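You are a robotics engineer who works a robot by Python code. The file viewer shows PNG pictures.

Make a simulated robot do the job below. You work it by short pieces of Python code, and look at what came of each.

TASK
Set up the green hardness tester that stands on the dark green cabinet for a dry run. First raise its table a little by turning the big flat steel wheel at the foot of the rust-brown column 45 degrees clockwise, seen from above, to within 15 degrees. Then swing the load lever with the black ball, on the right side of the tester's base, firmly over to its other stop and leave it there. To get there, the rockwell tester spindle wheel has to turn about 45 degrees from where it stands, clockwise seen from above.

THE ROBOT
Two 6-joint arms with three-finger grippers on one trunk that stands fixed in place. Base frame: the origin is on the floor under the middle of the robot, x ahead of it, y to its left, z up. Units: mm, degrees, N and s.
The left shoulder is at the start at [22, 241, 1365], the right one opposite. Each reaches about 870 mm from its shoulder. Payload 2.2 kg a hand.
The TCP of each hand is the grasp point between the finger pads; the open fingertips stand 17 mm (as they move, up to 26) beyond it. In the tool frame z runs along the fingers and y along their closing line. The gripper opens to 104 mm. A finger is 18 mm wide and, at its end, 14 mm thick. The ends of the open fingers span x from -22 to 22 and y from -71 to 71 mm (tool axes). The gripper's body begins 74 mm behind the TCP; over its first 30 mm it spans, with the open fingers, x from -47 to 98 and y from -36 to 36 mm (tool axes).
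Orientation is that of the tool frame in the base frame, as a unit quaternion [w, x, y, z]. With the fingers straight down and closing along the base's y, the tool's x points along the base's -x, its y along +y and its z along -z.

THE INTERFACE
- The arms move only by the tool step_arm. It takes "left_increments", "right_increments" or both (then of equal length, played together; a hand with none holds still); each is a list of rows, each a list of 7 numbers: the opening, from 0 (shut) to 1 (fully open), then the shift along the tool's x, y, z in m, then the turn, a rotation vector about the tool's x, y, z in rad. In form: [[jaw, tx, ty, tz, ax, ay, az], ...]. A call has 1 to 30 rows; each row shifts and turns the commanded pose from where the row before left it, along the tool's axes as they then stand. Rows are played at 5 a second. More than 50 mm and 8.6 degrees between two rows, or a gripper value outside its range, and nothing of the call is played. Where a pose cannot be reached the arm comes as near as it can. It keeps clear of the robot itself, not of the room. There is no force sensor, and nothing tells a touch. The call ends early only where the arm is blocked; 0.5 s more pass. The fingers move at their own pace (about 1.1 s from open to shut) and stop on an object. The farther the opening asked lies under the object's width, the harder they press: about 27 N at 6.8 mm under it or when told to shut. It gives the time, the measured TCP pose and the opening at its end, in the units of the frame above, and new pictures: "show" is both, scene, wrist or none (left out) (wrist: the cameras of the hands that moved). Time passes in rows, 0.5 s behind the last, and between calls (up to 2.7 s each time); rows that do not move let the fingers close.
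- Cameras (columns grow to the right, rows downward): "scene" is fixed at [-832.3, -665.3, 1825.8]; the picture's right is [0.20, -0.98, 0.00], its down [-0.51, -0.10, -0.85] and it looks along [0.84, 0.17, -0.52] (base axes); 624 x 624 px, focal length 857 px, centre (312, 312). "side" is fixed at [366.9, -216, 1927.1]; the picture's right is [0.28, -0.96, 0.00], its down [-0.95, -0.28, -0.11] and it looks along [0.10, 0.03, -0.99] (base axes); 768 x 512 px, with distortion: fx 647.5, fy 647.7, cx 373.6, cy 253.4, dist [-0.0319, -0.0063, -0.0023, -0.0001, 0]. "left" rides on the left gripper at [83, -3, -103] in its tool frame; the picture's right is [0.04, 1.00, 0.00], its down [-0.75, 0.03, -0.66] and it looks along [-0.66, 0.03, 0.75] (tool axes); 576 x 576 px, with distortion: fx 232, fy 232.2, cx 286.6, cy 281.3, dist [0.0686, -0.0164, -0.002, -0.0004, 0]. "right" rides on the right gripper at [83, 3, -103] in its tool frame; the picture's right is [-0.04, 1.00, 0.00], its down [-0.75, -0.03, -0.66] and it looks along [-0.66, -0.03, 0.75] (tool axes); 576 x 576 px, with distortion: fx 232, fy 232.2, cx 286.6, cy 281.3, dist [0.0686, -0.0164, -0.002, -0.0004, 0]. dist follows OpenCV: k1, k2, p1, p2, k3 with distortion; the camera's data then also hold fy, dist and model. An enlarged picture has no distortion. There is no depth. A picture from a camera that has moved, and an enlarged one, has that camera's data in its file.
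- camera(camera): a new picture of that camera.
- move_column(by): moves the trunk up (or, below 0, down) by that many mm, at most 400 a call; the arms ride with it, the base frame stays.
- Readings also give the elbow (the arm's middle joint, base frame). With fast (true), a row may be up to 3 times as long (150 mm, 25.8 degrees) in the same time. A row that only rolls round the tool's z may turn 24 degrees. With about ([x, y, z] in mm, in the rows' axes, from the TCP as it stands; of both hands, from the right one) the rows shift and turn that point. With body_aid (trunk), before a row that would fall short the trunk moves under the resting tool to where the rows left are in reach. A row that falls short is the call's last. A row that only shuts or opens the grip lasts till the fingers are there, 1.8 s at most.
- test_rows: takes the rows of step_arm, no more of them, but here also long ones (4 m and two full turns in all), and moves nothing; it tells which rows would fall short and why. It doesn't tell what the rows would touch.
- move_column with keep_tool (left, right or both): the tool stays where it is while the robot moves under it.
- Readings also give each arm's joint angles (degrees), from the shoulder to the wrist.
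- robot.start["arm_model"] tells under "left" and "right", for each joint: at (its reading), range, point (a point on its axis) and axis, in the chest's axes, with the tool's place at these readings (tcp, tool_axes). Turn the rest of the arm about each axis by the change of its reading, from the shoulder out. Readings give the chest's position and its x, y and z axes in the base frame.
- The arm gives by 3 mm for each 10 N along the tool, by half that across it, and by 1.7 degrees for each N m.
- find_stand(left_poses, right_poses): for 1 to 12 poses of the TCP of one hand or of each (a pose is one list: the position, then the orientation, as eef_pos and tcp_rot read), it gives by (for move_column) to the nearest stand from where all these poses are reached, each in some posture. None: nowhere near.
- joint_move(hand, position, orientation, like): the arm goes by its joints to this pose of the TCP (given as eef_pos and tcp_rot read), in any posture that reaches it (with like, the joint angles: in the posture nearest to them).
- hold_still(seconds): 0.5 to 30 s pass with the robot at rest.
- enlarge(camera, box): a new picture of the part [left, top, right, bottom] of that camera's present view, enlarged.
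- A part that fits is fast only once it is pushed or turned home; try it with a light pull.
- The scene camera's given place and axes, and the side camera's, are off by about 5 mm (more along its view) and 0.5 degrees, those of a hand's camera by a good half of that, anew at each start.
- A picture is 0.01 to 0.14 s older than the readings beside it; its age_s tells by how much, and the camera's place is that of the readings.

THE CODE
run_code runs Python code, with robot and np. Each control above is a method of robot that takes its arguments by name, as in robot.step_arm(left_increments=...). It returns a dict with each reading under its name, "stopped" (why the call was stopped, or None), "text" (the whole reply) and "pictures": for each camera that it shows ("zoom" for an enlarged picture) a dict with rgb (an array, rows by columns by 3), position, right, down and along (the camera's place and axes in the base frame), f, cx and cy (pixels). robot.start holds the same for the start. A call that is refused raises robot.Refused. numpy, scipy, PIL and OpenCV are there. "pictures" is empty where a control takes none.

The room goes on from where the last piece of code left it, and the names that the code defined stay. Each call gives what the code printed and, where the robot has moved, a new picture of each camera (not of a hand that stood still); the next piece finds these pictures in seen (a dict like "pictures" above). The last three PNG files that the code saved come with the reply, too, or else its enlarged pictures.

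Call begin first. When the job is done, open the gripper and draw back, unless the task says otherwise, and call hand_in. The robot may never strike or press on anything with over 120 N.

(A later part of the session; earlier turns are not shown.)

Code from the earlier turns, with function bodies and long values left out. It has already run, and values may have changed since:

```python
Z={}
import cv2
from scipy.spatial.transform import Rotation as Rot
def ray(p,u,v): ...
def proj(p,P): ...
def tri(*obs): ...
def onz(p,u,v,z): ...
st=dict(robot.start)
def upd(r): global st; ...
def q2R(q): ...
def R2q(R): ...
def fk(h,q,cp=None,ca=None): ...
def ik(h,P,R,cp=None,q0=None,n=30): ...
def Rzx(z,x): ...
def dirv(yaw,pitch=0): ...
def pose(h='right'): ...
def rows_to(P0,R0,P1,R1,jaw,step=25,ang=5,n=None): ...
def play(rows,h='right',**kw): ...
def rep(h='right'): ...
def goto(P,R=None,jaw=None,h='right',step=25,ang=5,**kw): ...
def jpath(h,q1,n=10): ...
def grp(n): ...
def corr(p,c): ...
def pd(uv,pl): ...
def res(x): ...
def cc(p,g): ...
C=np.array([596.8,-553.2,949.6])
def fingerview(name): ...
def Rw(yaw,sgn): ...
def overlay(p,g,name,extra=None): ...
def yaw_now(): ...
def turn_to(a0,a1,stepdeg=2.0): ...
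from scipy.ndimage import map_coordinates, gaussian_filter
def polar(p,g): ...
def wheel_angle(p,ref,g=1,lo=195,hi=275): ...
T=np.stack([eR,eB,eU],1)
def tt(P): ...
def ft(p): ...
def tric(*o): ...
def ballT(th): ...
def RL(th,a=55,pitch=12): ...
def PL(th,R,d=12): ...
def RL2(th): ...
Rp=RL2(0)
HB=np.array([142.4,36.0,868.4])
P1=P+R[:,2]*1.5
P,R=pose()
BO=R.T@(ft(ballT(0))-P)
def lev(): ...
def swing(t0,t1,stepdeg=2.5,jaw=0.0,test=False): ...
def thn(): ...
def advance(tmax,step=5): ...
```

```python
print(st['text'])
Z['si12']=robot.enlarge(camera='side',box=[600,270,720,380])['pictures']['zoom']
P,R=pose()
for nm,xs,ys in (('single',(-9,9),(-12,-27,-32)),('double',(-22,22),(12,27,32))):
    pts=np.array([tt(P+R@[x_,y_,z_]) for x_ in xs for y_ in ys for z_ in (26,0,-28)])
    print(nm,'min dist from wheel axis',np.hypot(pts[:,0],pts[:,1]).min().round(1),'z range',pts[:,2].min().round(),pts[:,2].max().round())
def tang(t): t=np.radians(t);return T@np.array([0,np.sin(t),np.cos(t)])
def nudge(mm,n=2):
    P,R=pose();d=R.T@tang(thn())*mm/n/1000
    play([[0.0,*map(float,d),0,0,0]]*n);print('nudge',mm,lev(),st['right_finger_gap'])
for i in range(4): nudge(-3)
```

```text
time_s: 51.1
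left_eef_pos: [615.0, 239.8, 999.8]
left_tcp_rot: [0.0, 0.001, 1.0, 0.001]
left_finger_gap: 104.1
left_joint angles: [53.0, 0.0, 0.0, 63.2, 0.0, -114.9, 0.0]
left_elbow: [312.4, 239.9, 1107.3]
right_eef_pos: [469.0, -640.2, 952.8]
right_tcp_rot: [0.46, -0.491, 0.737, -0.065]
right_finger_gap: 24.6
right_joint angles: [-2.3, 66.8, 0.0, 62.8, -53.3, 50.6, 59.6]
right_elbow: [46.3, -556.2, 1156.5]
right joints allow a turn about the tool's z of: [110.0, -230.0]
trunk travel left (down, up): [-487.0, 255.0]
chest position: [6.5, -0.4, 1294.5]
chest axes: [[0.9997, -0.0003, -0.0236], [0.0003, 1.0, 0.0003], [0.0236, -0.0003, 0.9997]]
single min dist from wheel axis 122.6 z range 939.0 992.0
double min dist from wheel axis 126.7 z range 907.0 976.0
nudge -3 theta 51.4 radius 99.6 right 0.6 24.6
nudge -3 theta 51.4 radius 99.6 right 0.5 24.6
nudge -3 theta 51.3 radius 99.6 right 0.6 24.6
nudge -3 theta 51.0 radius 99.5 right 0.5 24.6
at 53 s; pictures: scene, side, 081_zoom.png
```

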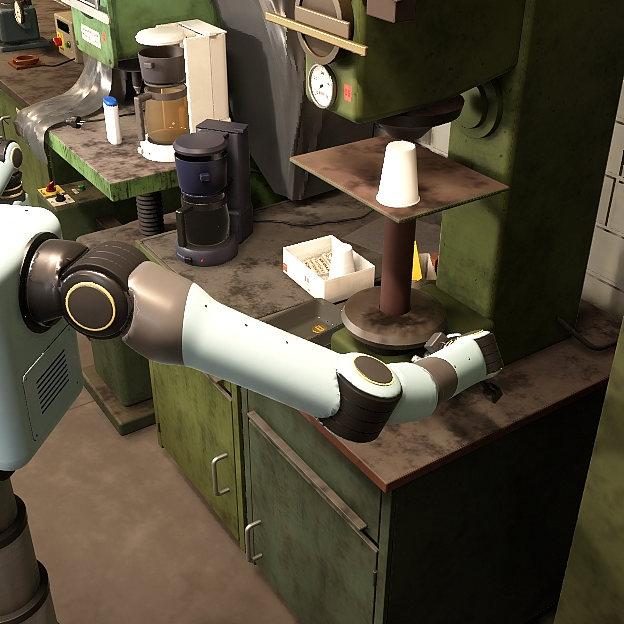

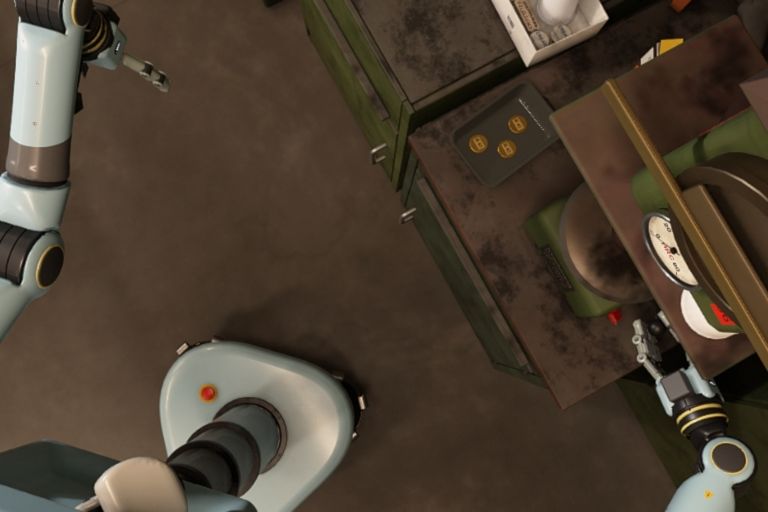

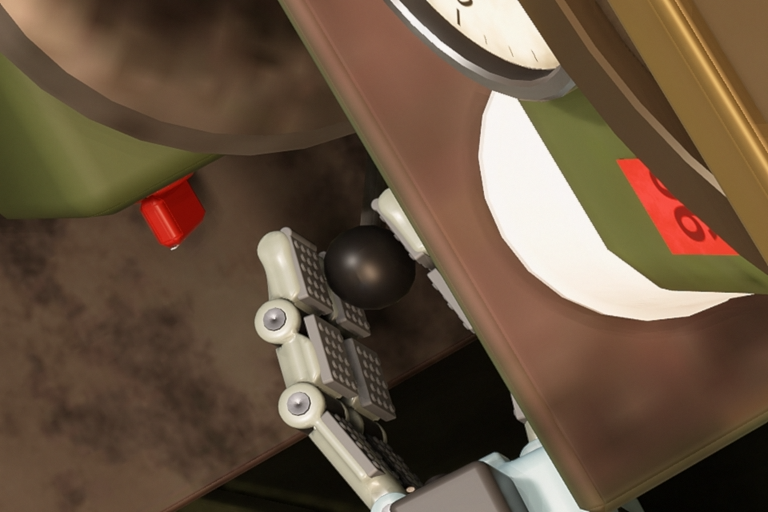

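```python
nudge(3.5)
play([[0.25,0,0,0,0,0,0],[0.33,0,0,0,0,0,0],[0.45,0,0,0,0,0,0],[0.45,0,0,0,0,0,0]]);rep();print(lev())
Z['r13']=robot.enlarge(camera='right',box=[170,70,430,330])['pictures']['zoom']
play([[0.45,0,0,-0.006,0,0,0]]*8);rep()
Z['r14']=robot.enlarge(camera='right',box=[170,70,430,330])['pictures']['zoom']
Z['si14']=robot.enlarge(camera='side',box=[600,270,720,380])['pictures']['zoom']
```

```text
nudge 3.5 theta 51.3 radius 99.6 right 0.5 24.6
right P [ 468.1 -642.3  956. ] z [ 74.8  34.4 -56.7] y [-65.5  51.4 -55.3] gap 46.4 q [-4.0, 67.9, 0.0, 63.6, -51.1, 48.9, 59.2] elbow [44.3, -556.2, 1164.4] chest [6.3, 0.1, 1295.0]
theta 53.0 radius 101.5 right 2.7
right P [ 431.7 -659.1  981.2] z [ 75.   34.2 -56.6] y [-65.3  51.5 -55.4] gap 46.4 q [-38.7, 91.4, 0.0, 67.9, 4.9, 42.2, 29.9] elbow [51.5, -581.4, 1279.1] chest [6.4, 0.6, 1294.1]
at 57 s; pictures: scene, right, side, 089_zoom.png, 091_zoom.png, 092_zoom.png
```

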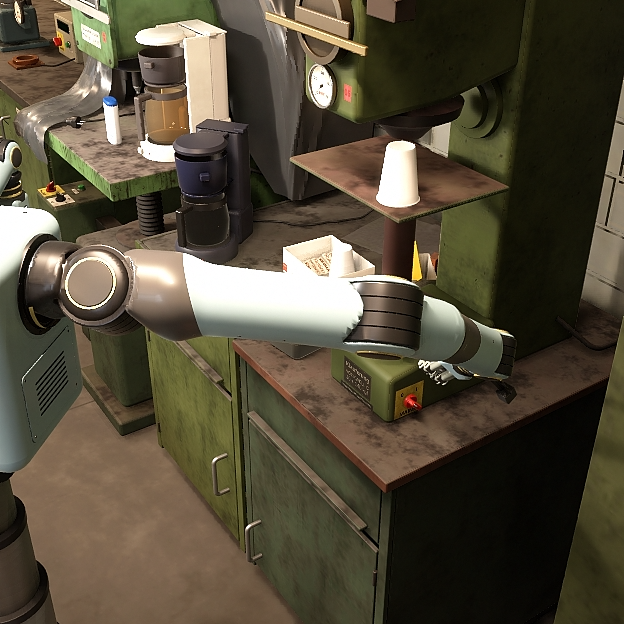

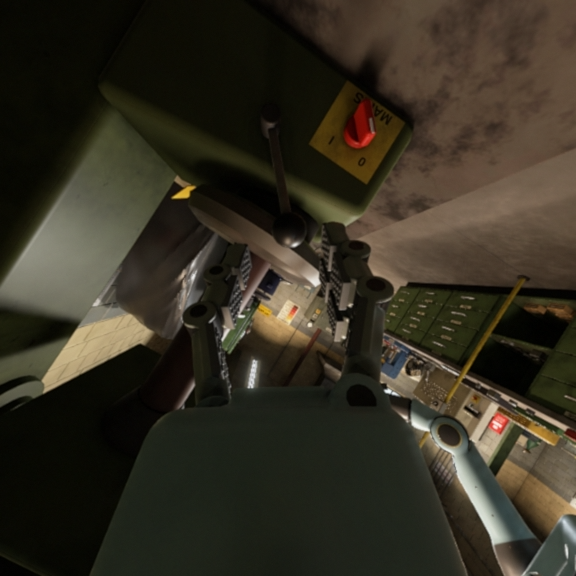

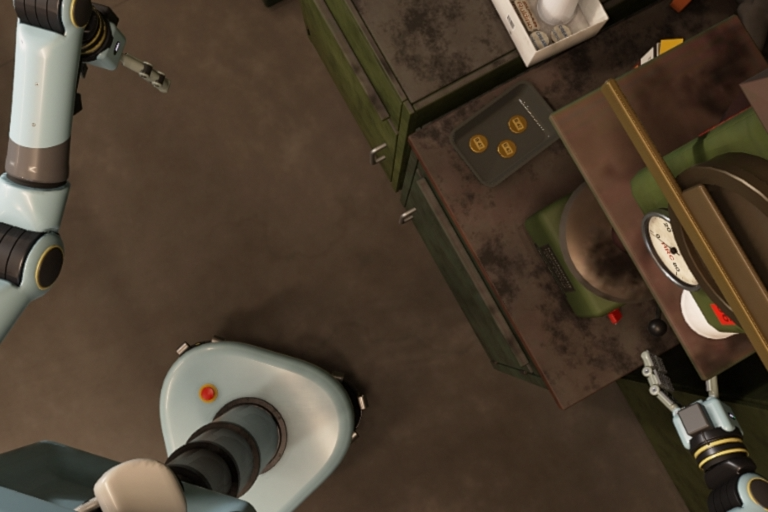

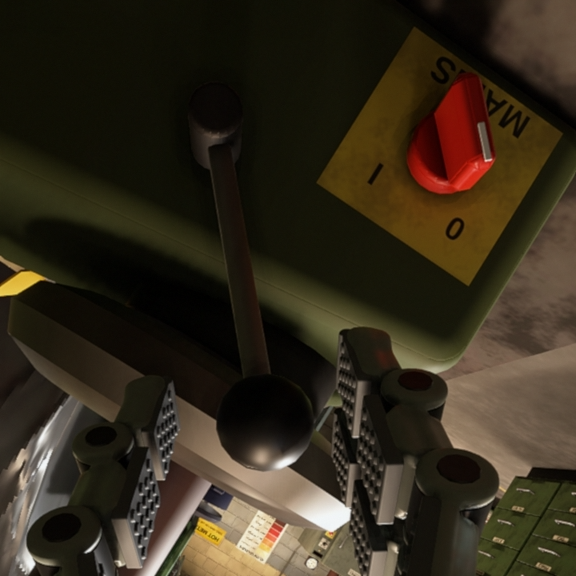

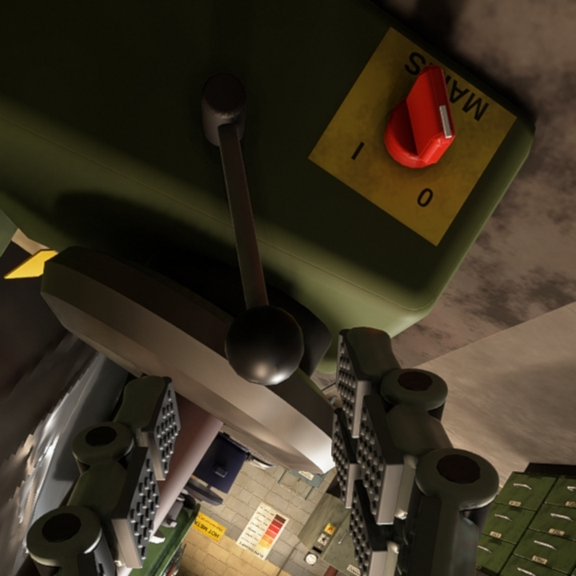

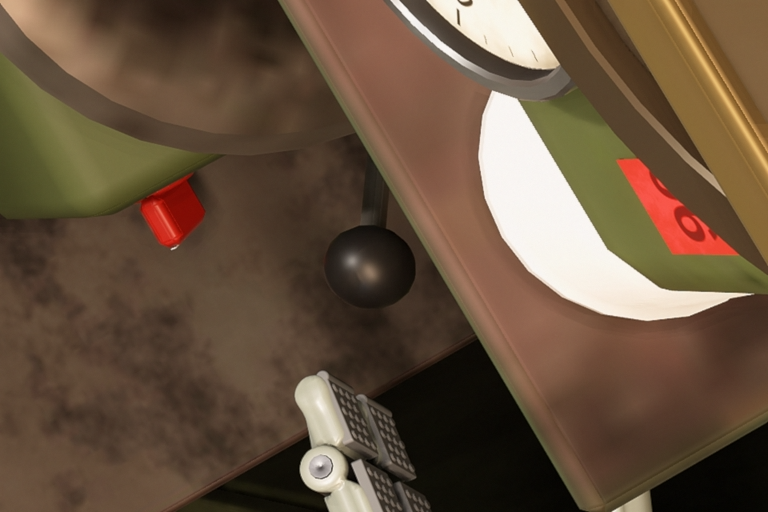

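```python
P,R=pose();print(tt(P))
Pe=ft([130,-210,960]);Re=Rzx(dirv(15,28),R[:,0])
q=np.array(st['right_joint angles'])
rv=Rot.from_matrix(R.T@Re).as_rotvec()
for s_ in np.linspace(0,1,9):
    Pi=P+(Pe-P)*s_;Ri=R@Rot.from_rotvec(rv*s_).as_matrix();q,e=ik('right',Pi,Ri,q0=q);print(q,round(e,1),tt(Pi+Ri[:,2]*26))
print(robot.test_rows(right_increments=rows_to(P,R,Pe,Re,0.45,15,3))['text'])
```

```text
[191.7 -41.6 981.2]
[-40.9  92.7   0.   67.7   8.5  42.5  27.7] 0.0 [171.6 -34.1 966.5]
[-38.9  90.    0.   70.1   6.3  41.5  27.4] 12.4 [163.9 -54.6 964.1]
[-41.5  90.    0.   72.7  12.4  40.7  21.4] 24.3 [156.2 -75.2 961.8]
[-44.4  90.    0.   75.7  20.1  39.8  13.8] 35.0 [148.5 -95.7 959.4]
[-47.7  90.    0.   79.5  29.7  39.    3.8] 44.2 [ 140.8 -116.3  957.1]
[-51.4  90.    0.   84.   41.7  38.6  -8.9] 51.6 [ 133.1 -136.8  954.7]
[-55.2  90.    0.   89.6  55.7  39.  -24.2] 56.5 [ 125.4 -157.4  952.4]
[-58.8  90.    0.   96.2  70.3  40.5 -40.7] 58.6 [ 117.8 -178.   950.1]
[-61.8  90.    0.  103.   83.3  43.  -56.1] 57.6 [ 110.1 -198.6  947.8]
right hand would fall short: row 1, 2, 3, 4, 5, 6, 7, 8, 9, 10, 11, 12, 13 (row 1: the arm can't take that pose from this posture; short by 15.0 mm and 1.0 degrees; the last pose is in reach with the trunk moved by 100.0 mm; with body_aid the robot looks for a place from which the rows are in reach)
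at 57 s; pictures: scene, side
```

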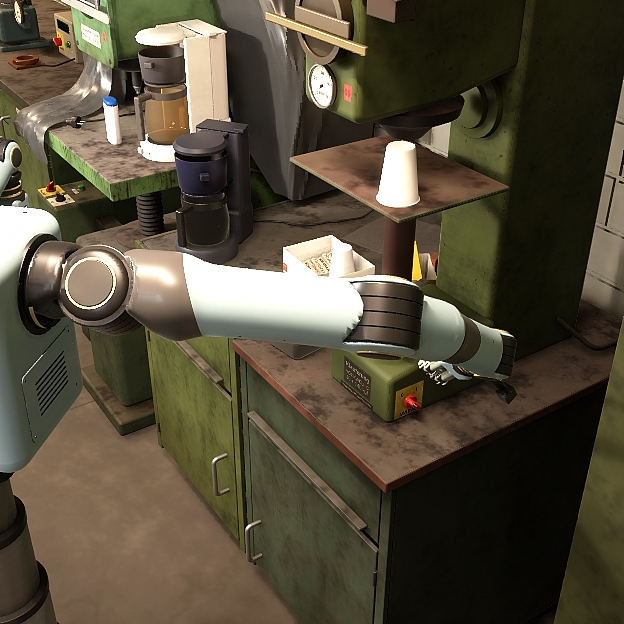

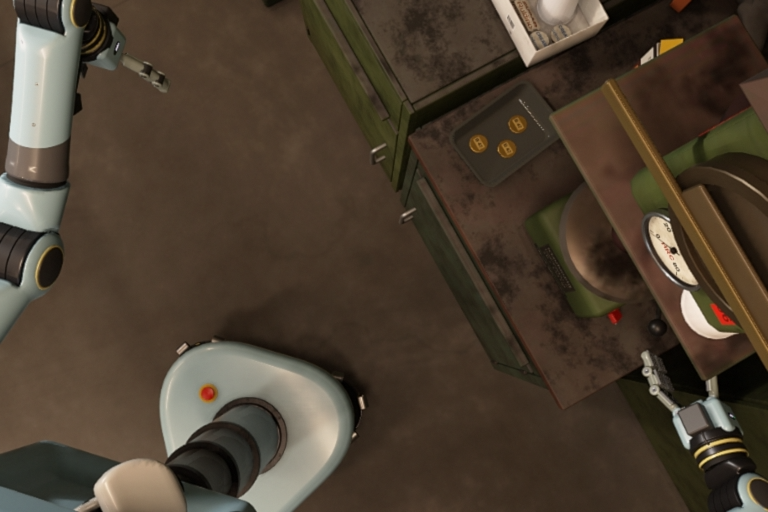

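```python
r=upd(robot.move_column(by=70));print(r['stopped']);rep()
P,R=pose()
Pe=ft([170,-200,930]);Re=Rzx(dirv(10,22),R[:,0])
t=robot.test_rows(right_increments=rows_to(P,R,Pe,Re,0.45,15,3))['text'];print(t)
q=np.array(st['right_joint angles']);rv=Rot.from_matrix(R.T@Re).as_rotvec()
for s_ in np.linspace(0,1,7):
    Pi=P+(Pe-P)*s_;Ri=R@Rot.from_rotvec(rv*s_).as_matrix();q,e=ik('right',Pi,Ri,q0=q);print(q,round(e,1),tt(Pi+Ri[:,2]*26))
if t.startswith('every'):
    goto(Pe,Re,step=15,ang=3)
    play([[1.0,0,0,0,0,0,0]]*2);rep()
```

```text
None
right P [ 430.3 -658.4 1052.6] z [ 75.2  34.4 -56.3] y [-65.2  51.6 -55.6] gap 46.5 q [-32.1, 86.8, 0.0, 67.8, -7.5, 42.4, 37.2] elbow [39.2, -581.8, 1327.9] chest [3.6, -0.1, 1364.1]
right hand would fall short: row 1, 2, 3, 4, 5, 6, 7, 8, 9, 10, 11, 12, 13, 14 (row 1: the arm can't take that pose from this posture; short by 11.0 mm and 1.0 degrees; another posture of the arm reaches the last pose; with body_aid the robot looks for a place from which the rows are in reach)
[-32.6  87.    0.   67.8  -6.7  42.3  36.7] 0.0 [ 172.   -35.6 1038. ]
[-43.8  90.    0.   71.8  15.5  39.3  18.6] 8.7 [ 168.3  -60.6 1018.3]
[-50.4  90.    0.   76.6  32.5  37.6   1.8] 13.3 [164.6 -85.7 998.6]
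[-56.5  90.    0.   82.4  50.4  37.5 -16.7] 12.4 [ 160.9 -110.8  979. ]
[-61.8  90.    0.   88.3  66.1  39.  -33.6] 5.9 [ 157.3 -135.9  959.4]
[-55.2  78.9   0.   92.6  61.6  31.6 -39.8] 0.0 [ 153.7 -161.   939.8]
[-49.8  67.4   0.   93.9  54.1  27.  -42.6] 0.0 [ 150.2 -186.2  920.3]
at 59 s; pictures: scene, right, left, side
```

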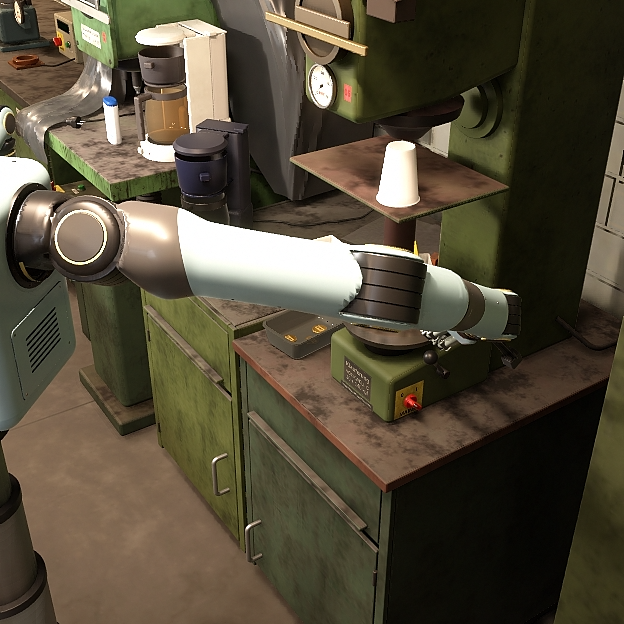

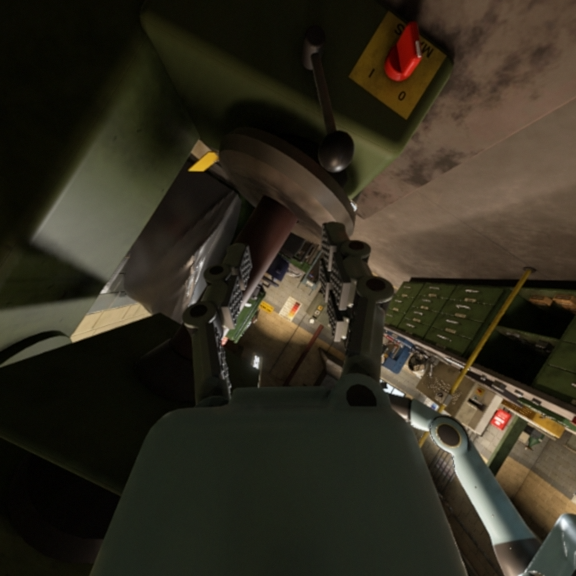

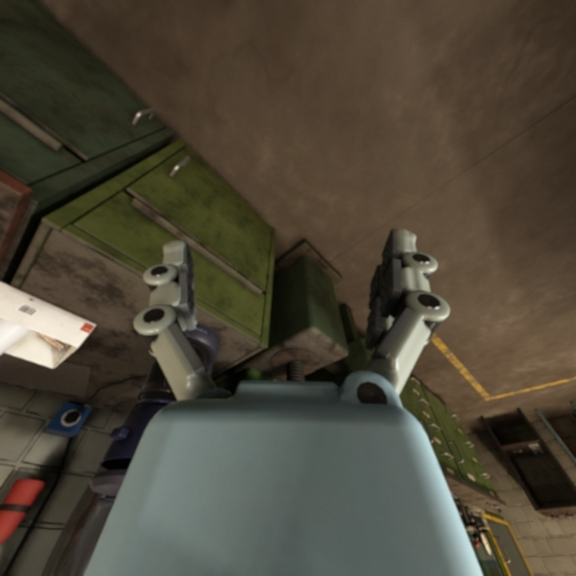

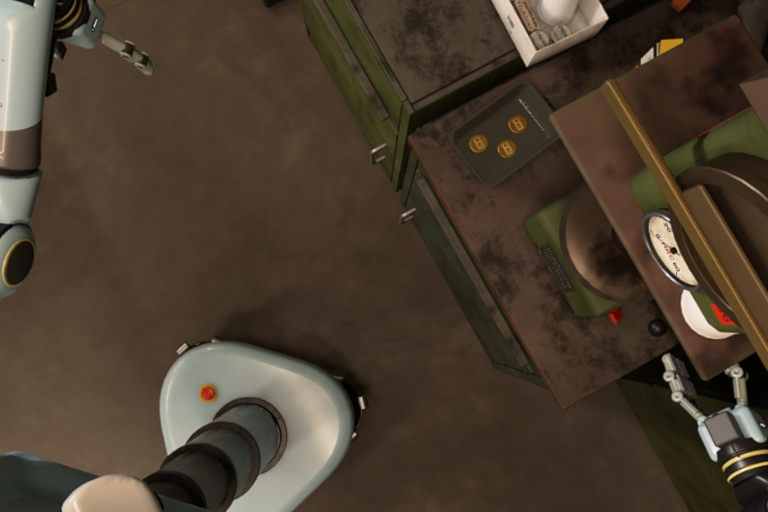

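```python
w=np.array([-48,72,0,94,30,22,0.])
q0=np.array(st['right_joint angles']);ballp=ft(ballT(51))
for s_ in np.linspace(0,1,9):
    P,R,pts=fk('right',q0+(w-q0)*s_)
    fp=np.array([P+R@[x_,y_,z_] for x_ in(-22,22) for y_ in(-45,0,45) for z_ in (26,-30)])
    print(tt(P),'ball',np.linalg.norm(fp-ballp,axis=1).min().round(),'axis',np.linalg.norm((fp-C)[:,:2],axis=1).min().round(),'wr',tt(pts[5]),'el',tt(pts[3]),'cam',tt(P+R@[83,3,-103]))
```

```text
[ 191.9  -43.  1052.9] ball 80.0 axis 154.0 wr [ 356.4 -103.7 1172.3] el [ 417.1 -372.6 1331.5] cam [ 323.9  -34.5 1058.5]
[ 181.   -60.7 1034.9] ball 71.0 axis 146.0 wr [ 350.  -122.  1147.4] el [ 421.8 -378.4 1321.9] cam [ 313.1  -53.1 1034.8]
[ 171.9  -79.1 1017.8] ball 60.0 axis 143.0 wr [ 344.1 -141.9 1124.5] el [ 426.7 -384.9 1312.8] cam [ 304.   -73.4 1012.7]
[ 164.5  -98.3 1001.3] ball 56.0 axis 145.0 wr [ 338.6 -163.3 1103.4] el [ 431.7 -392.1 1304.2] cam [296.4 -95.4 992.1]
[ 158.6 -118.2  985.6] ball 52.0 axis 150.0 wr [ 333.6 -185.9 1084.5] el [ 436.9 -399.9 1296.3] cam [ 290.3 -118.9  973. ]
[ 154.  -139.   970.4] ball 60.0 axis 159.0 wr [ 328.8 -209.4 1067.7] el [ 442.2 -408.3 1289. ] cam [ 285.4 -143.7  955.5]
[ 150.6 -160.9  955.9] ball 79.0 axis 171.0 wr [ 324.3 -233.8 1053.2] el [ 447.6 -417.3 1282.3] cam [ 281.6 -169.9  939.6]
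[ 148.  -183.8  942.1] ball 102.0 axis 186.0 wr [ 320.1 -258.8 1040.9] el [ 453.  -426.8 1276.3] cam [ 278.6 -197.4  925.5]
[ 146.1 -208.   929.2] ball 129.0 axis 203.0 wr [ 316.  -284.1 1030.8] el [ 458.5 -436.8 1271. ] cam [ 276.2 -226.   913.2]
at 59 s; pictures: none, as the robot has not moved
```

```python
r=upd(robot.move_column(by=30))
q0=np.array(st['right_joint angles'])
for s_ in (0.5,1.0):
    qq=q0+(w-q0)*s_;P,R,_=fk('right',qq)
    r=upd(robot.joint_move(hand='right',position=P.tolist(),orientation=R2q(R),like=[float(a) for a in qq]));print(r['stopped']);rep()
    if r['stopped']:break
play([[1.0,0,0,0,0,0,0]]*2);rep()
upd(robot.hold_still(seconds=3))
Z['scF']=robot.enlarge(camera='scene',box=[338,255,452,369])['pictures']['zoom']
Z['siF']=robot.enlarge(camera='side',box=[600,270,720,380])['pictures']['zoom']
Z['siG']=robot.enlarge(camera='side',box=[520,190,680,350])['pictures']['zoom']
print('wheel scene',wheel_angle(Z['scF'],Z['sc6'],lo=170,hi=250))
print('wheel side',wheel_angle(Z['siG'],Z['si1'],g=2,lo=110,hi=160))
print('lever px for 50,51,52',proj(cc(Z['siF'],2),[ft(ballT(t)) for t in (50,51,52)]))
```

```text
None
right P [ 403.8 -580.6 1017.5] z [ 81.1  35.6 -46.5] y [-57.7  62.3 -52.8] gap 46.7 q [-39.8, 79.5, 0.0, 81.2, 11.0, 31.8, 18.9] elbow [5.7, -576.0, 1327.4] chest [2.9, 0.6, 1394.2]
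None
right P [ 347.3 -509.1  959.7] z [ 82.3  31.  -47.5] y [-52.2  74.3 -42. ] gap 46.5 q [-48.0, 72.0, 0.0, 94.3, 30.8, 21.6, -0.8] elbow [-38.8, -569.6, 1302.0] chest [3.0, 0.6, 1394.2]
right P [ 346.9 -507.8  961.8] z [ 82.2  30.9 -47.8] y [-52.2  74.3 -41.9] gap 104.1 q [-48.4, 72.6, 0.0, 94.6, 32.4, 21.8, -1.8] elbow [-36.7, -570.7, 1302.6] chest [2.7, 0.7, 1394.2]
wheel scene (np.float64(0.2799328487229243), 46.0)
wheel side (np.float64(0.5456391334412454), 46.5)
lever px for 50,51,52 [[365.9 265.8]
 [370.9 263.9]
 [375.9 261.9]]
at 66 s; pictures: scene, right, left, side, 104_zoom.png, 105_zoom.png, 106_zoom.png
```

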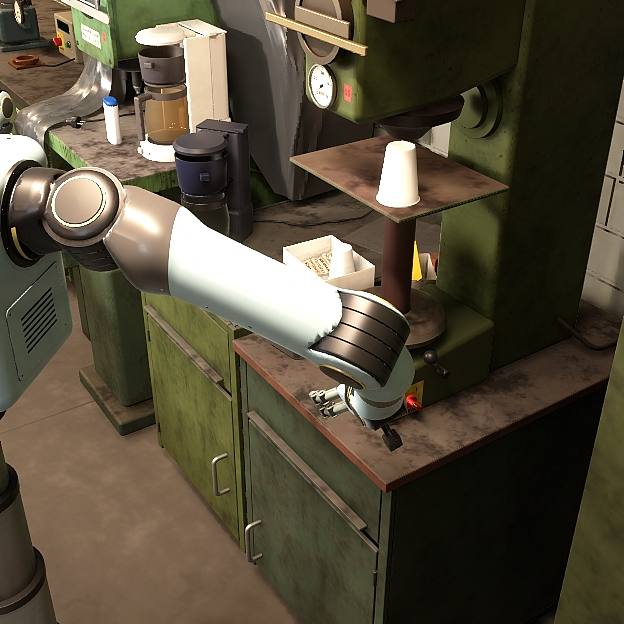

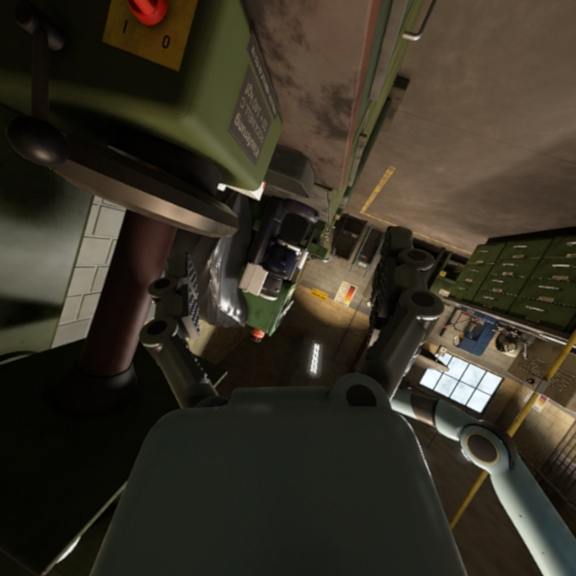

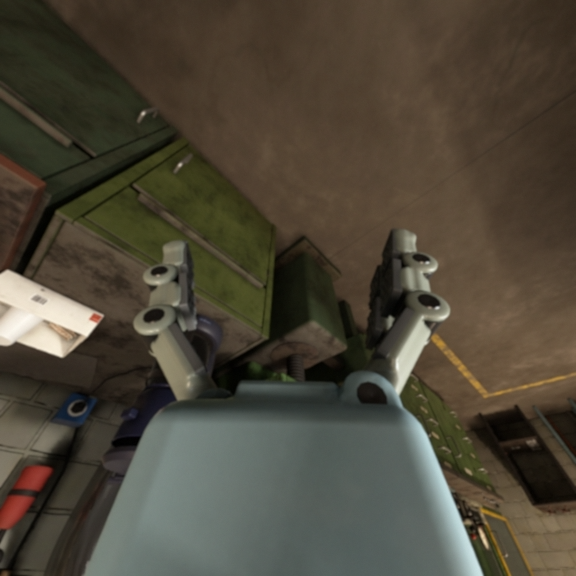

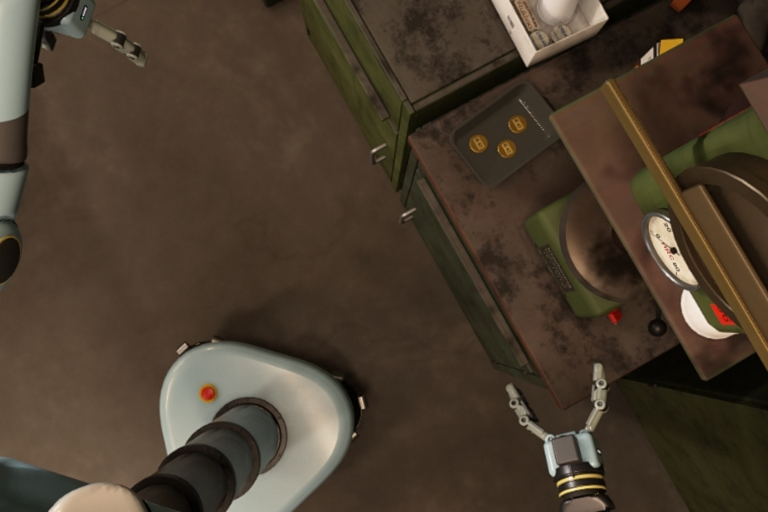

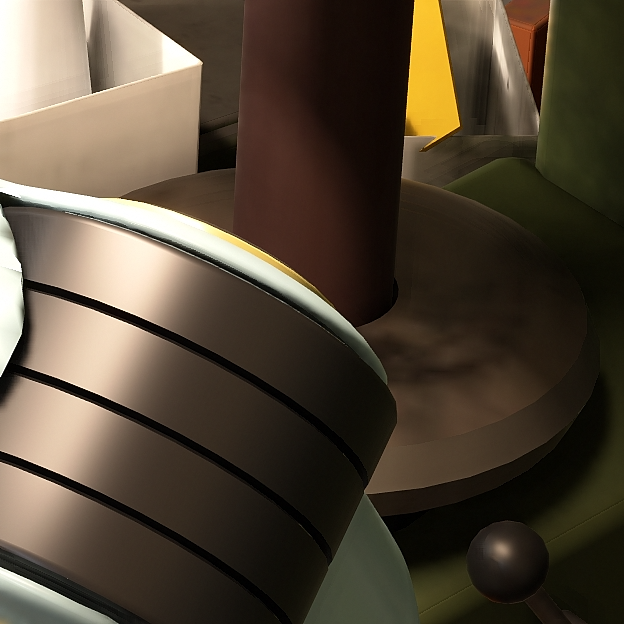

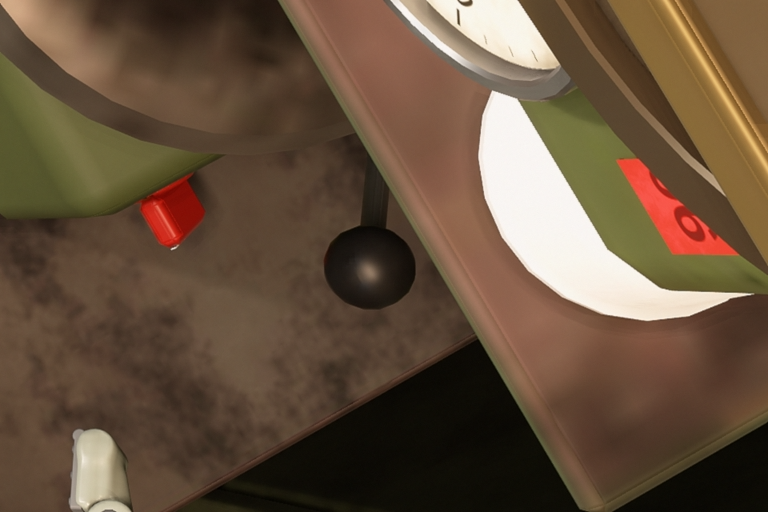

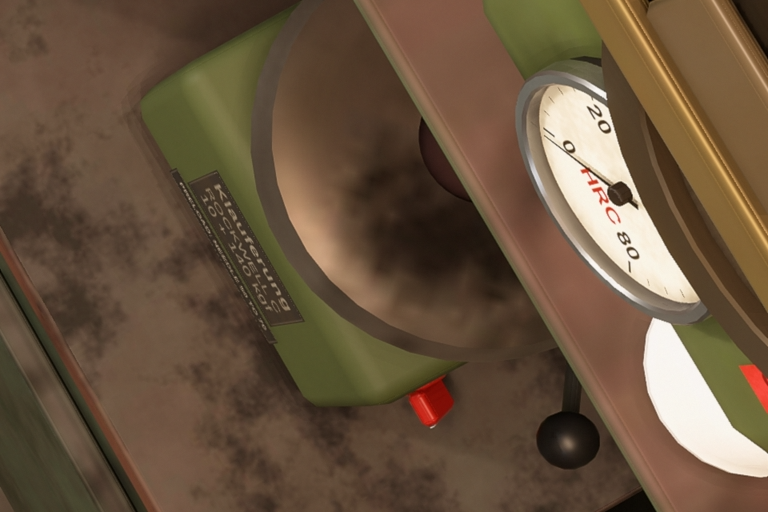

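```python
upd(robot.hold_still(seconds=20))
Z['siH']=robot.enlarge(camera='side',box=[600,270,720,380])['pictures']['zoom']
g=lambda n:cv2.cvtColor(Z[n]['rgb'],cv2.COLOR_RGB2GRAY).astype(np.float32)
for n in ('si12','si14','siF','siH'):
    a=gaussian_filter(g(n),1.5)[245:295,345:395];m=np.clip(a-0.6*a.max(),0,None);yy,xx=np.mgrid[245:295,345:395]
    print(n,round((m*xx).sum()/m.sum(),2),round((m*yy).sum()/m.sum(),2))
```

```text
si12 360.83 266.69
si14 360.76 266.68
siF 368.79 271.86
siH 368.78 271.85
at 86 s; pictures: scene, side, 109_zoom.png
```

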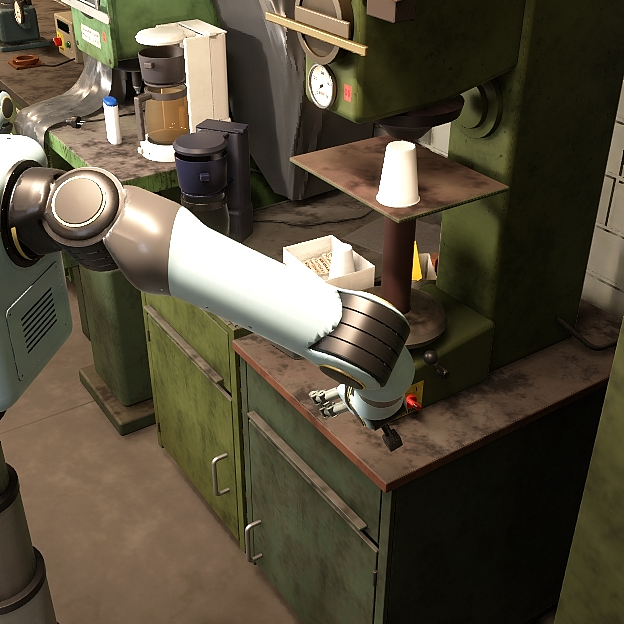

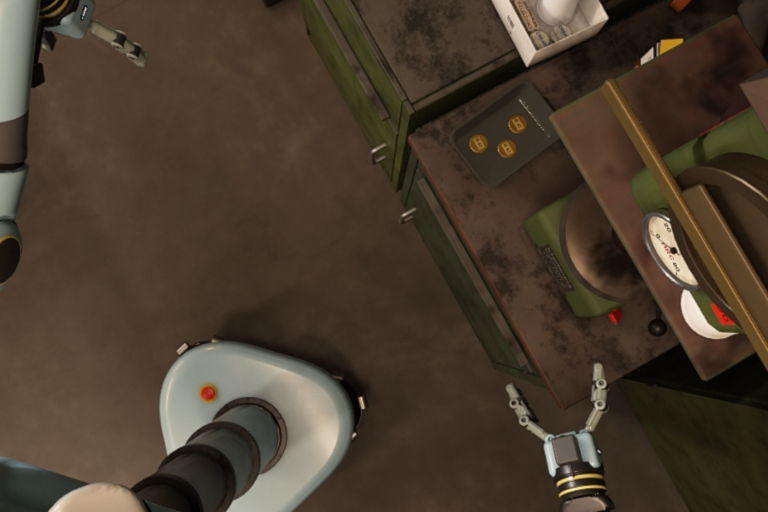

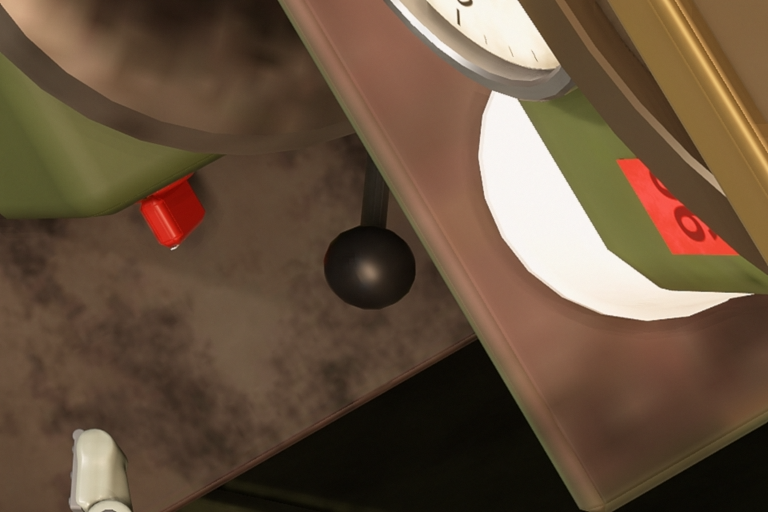

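Request:
hand_in()

```text
Handed in.
```

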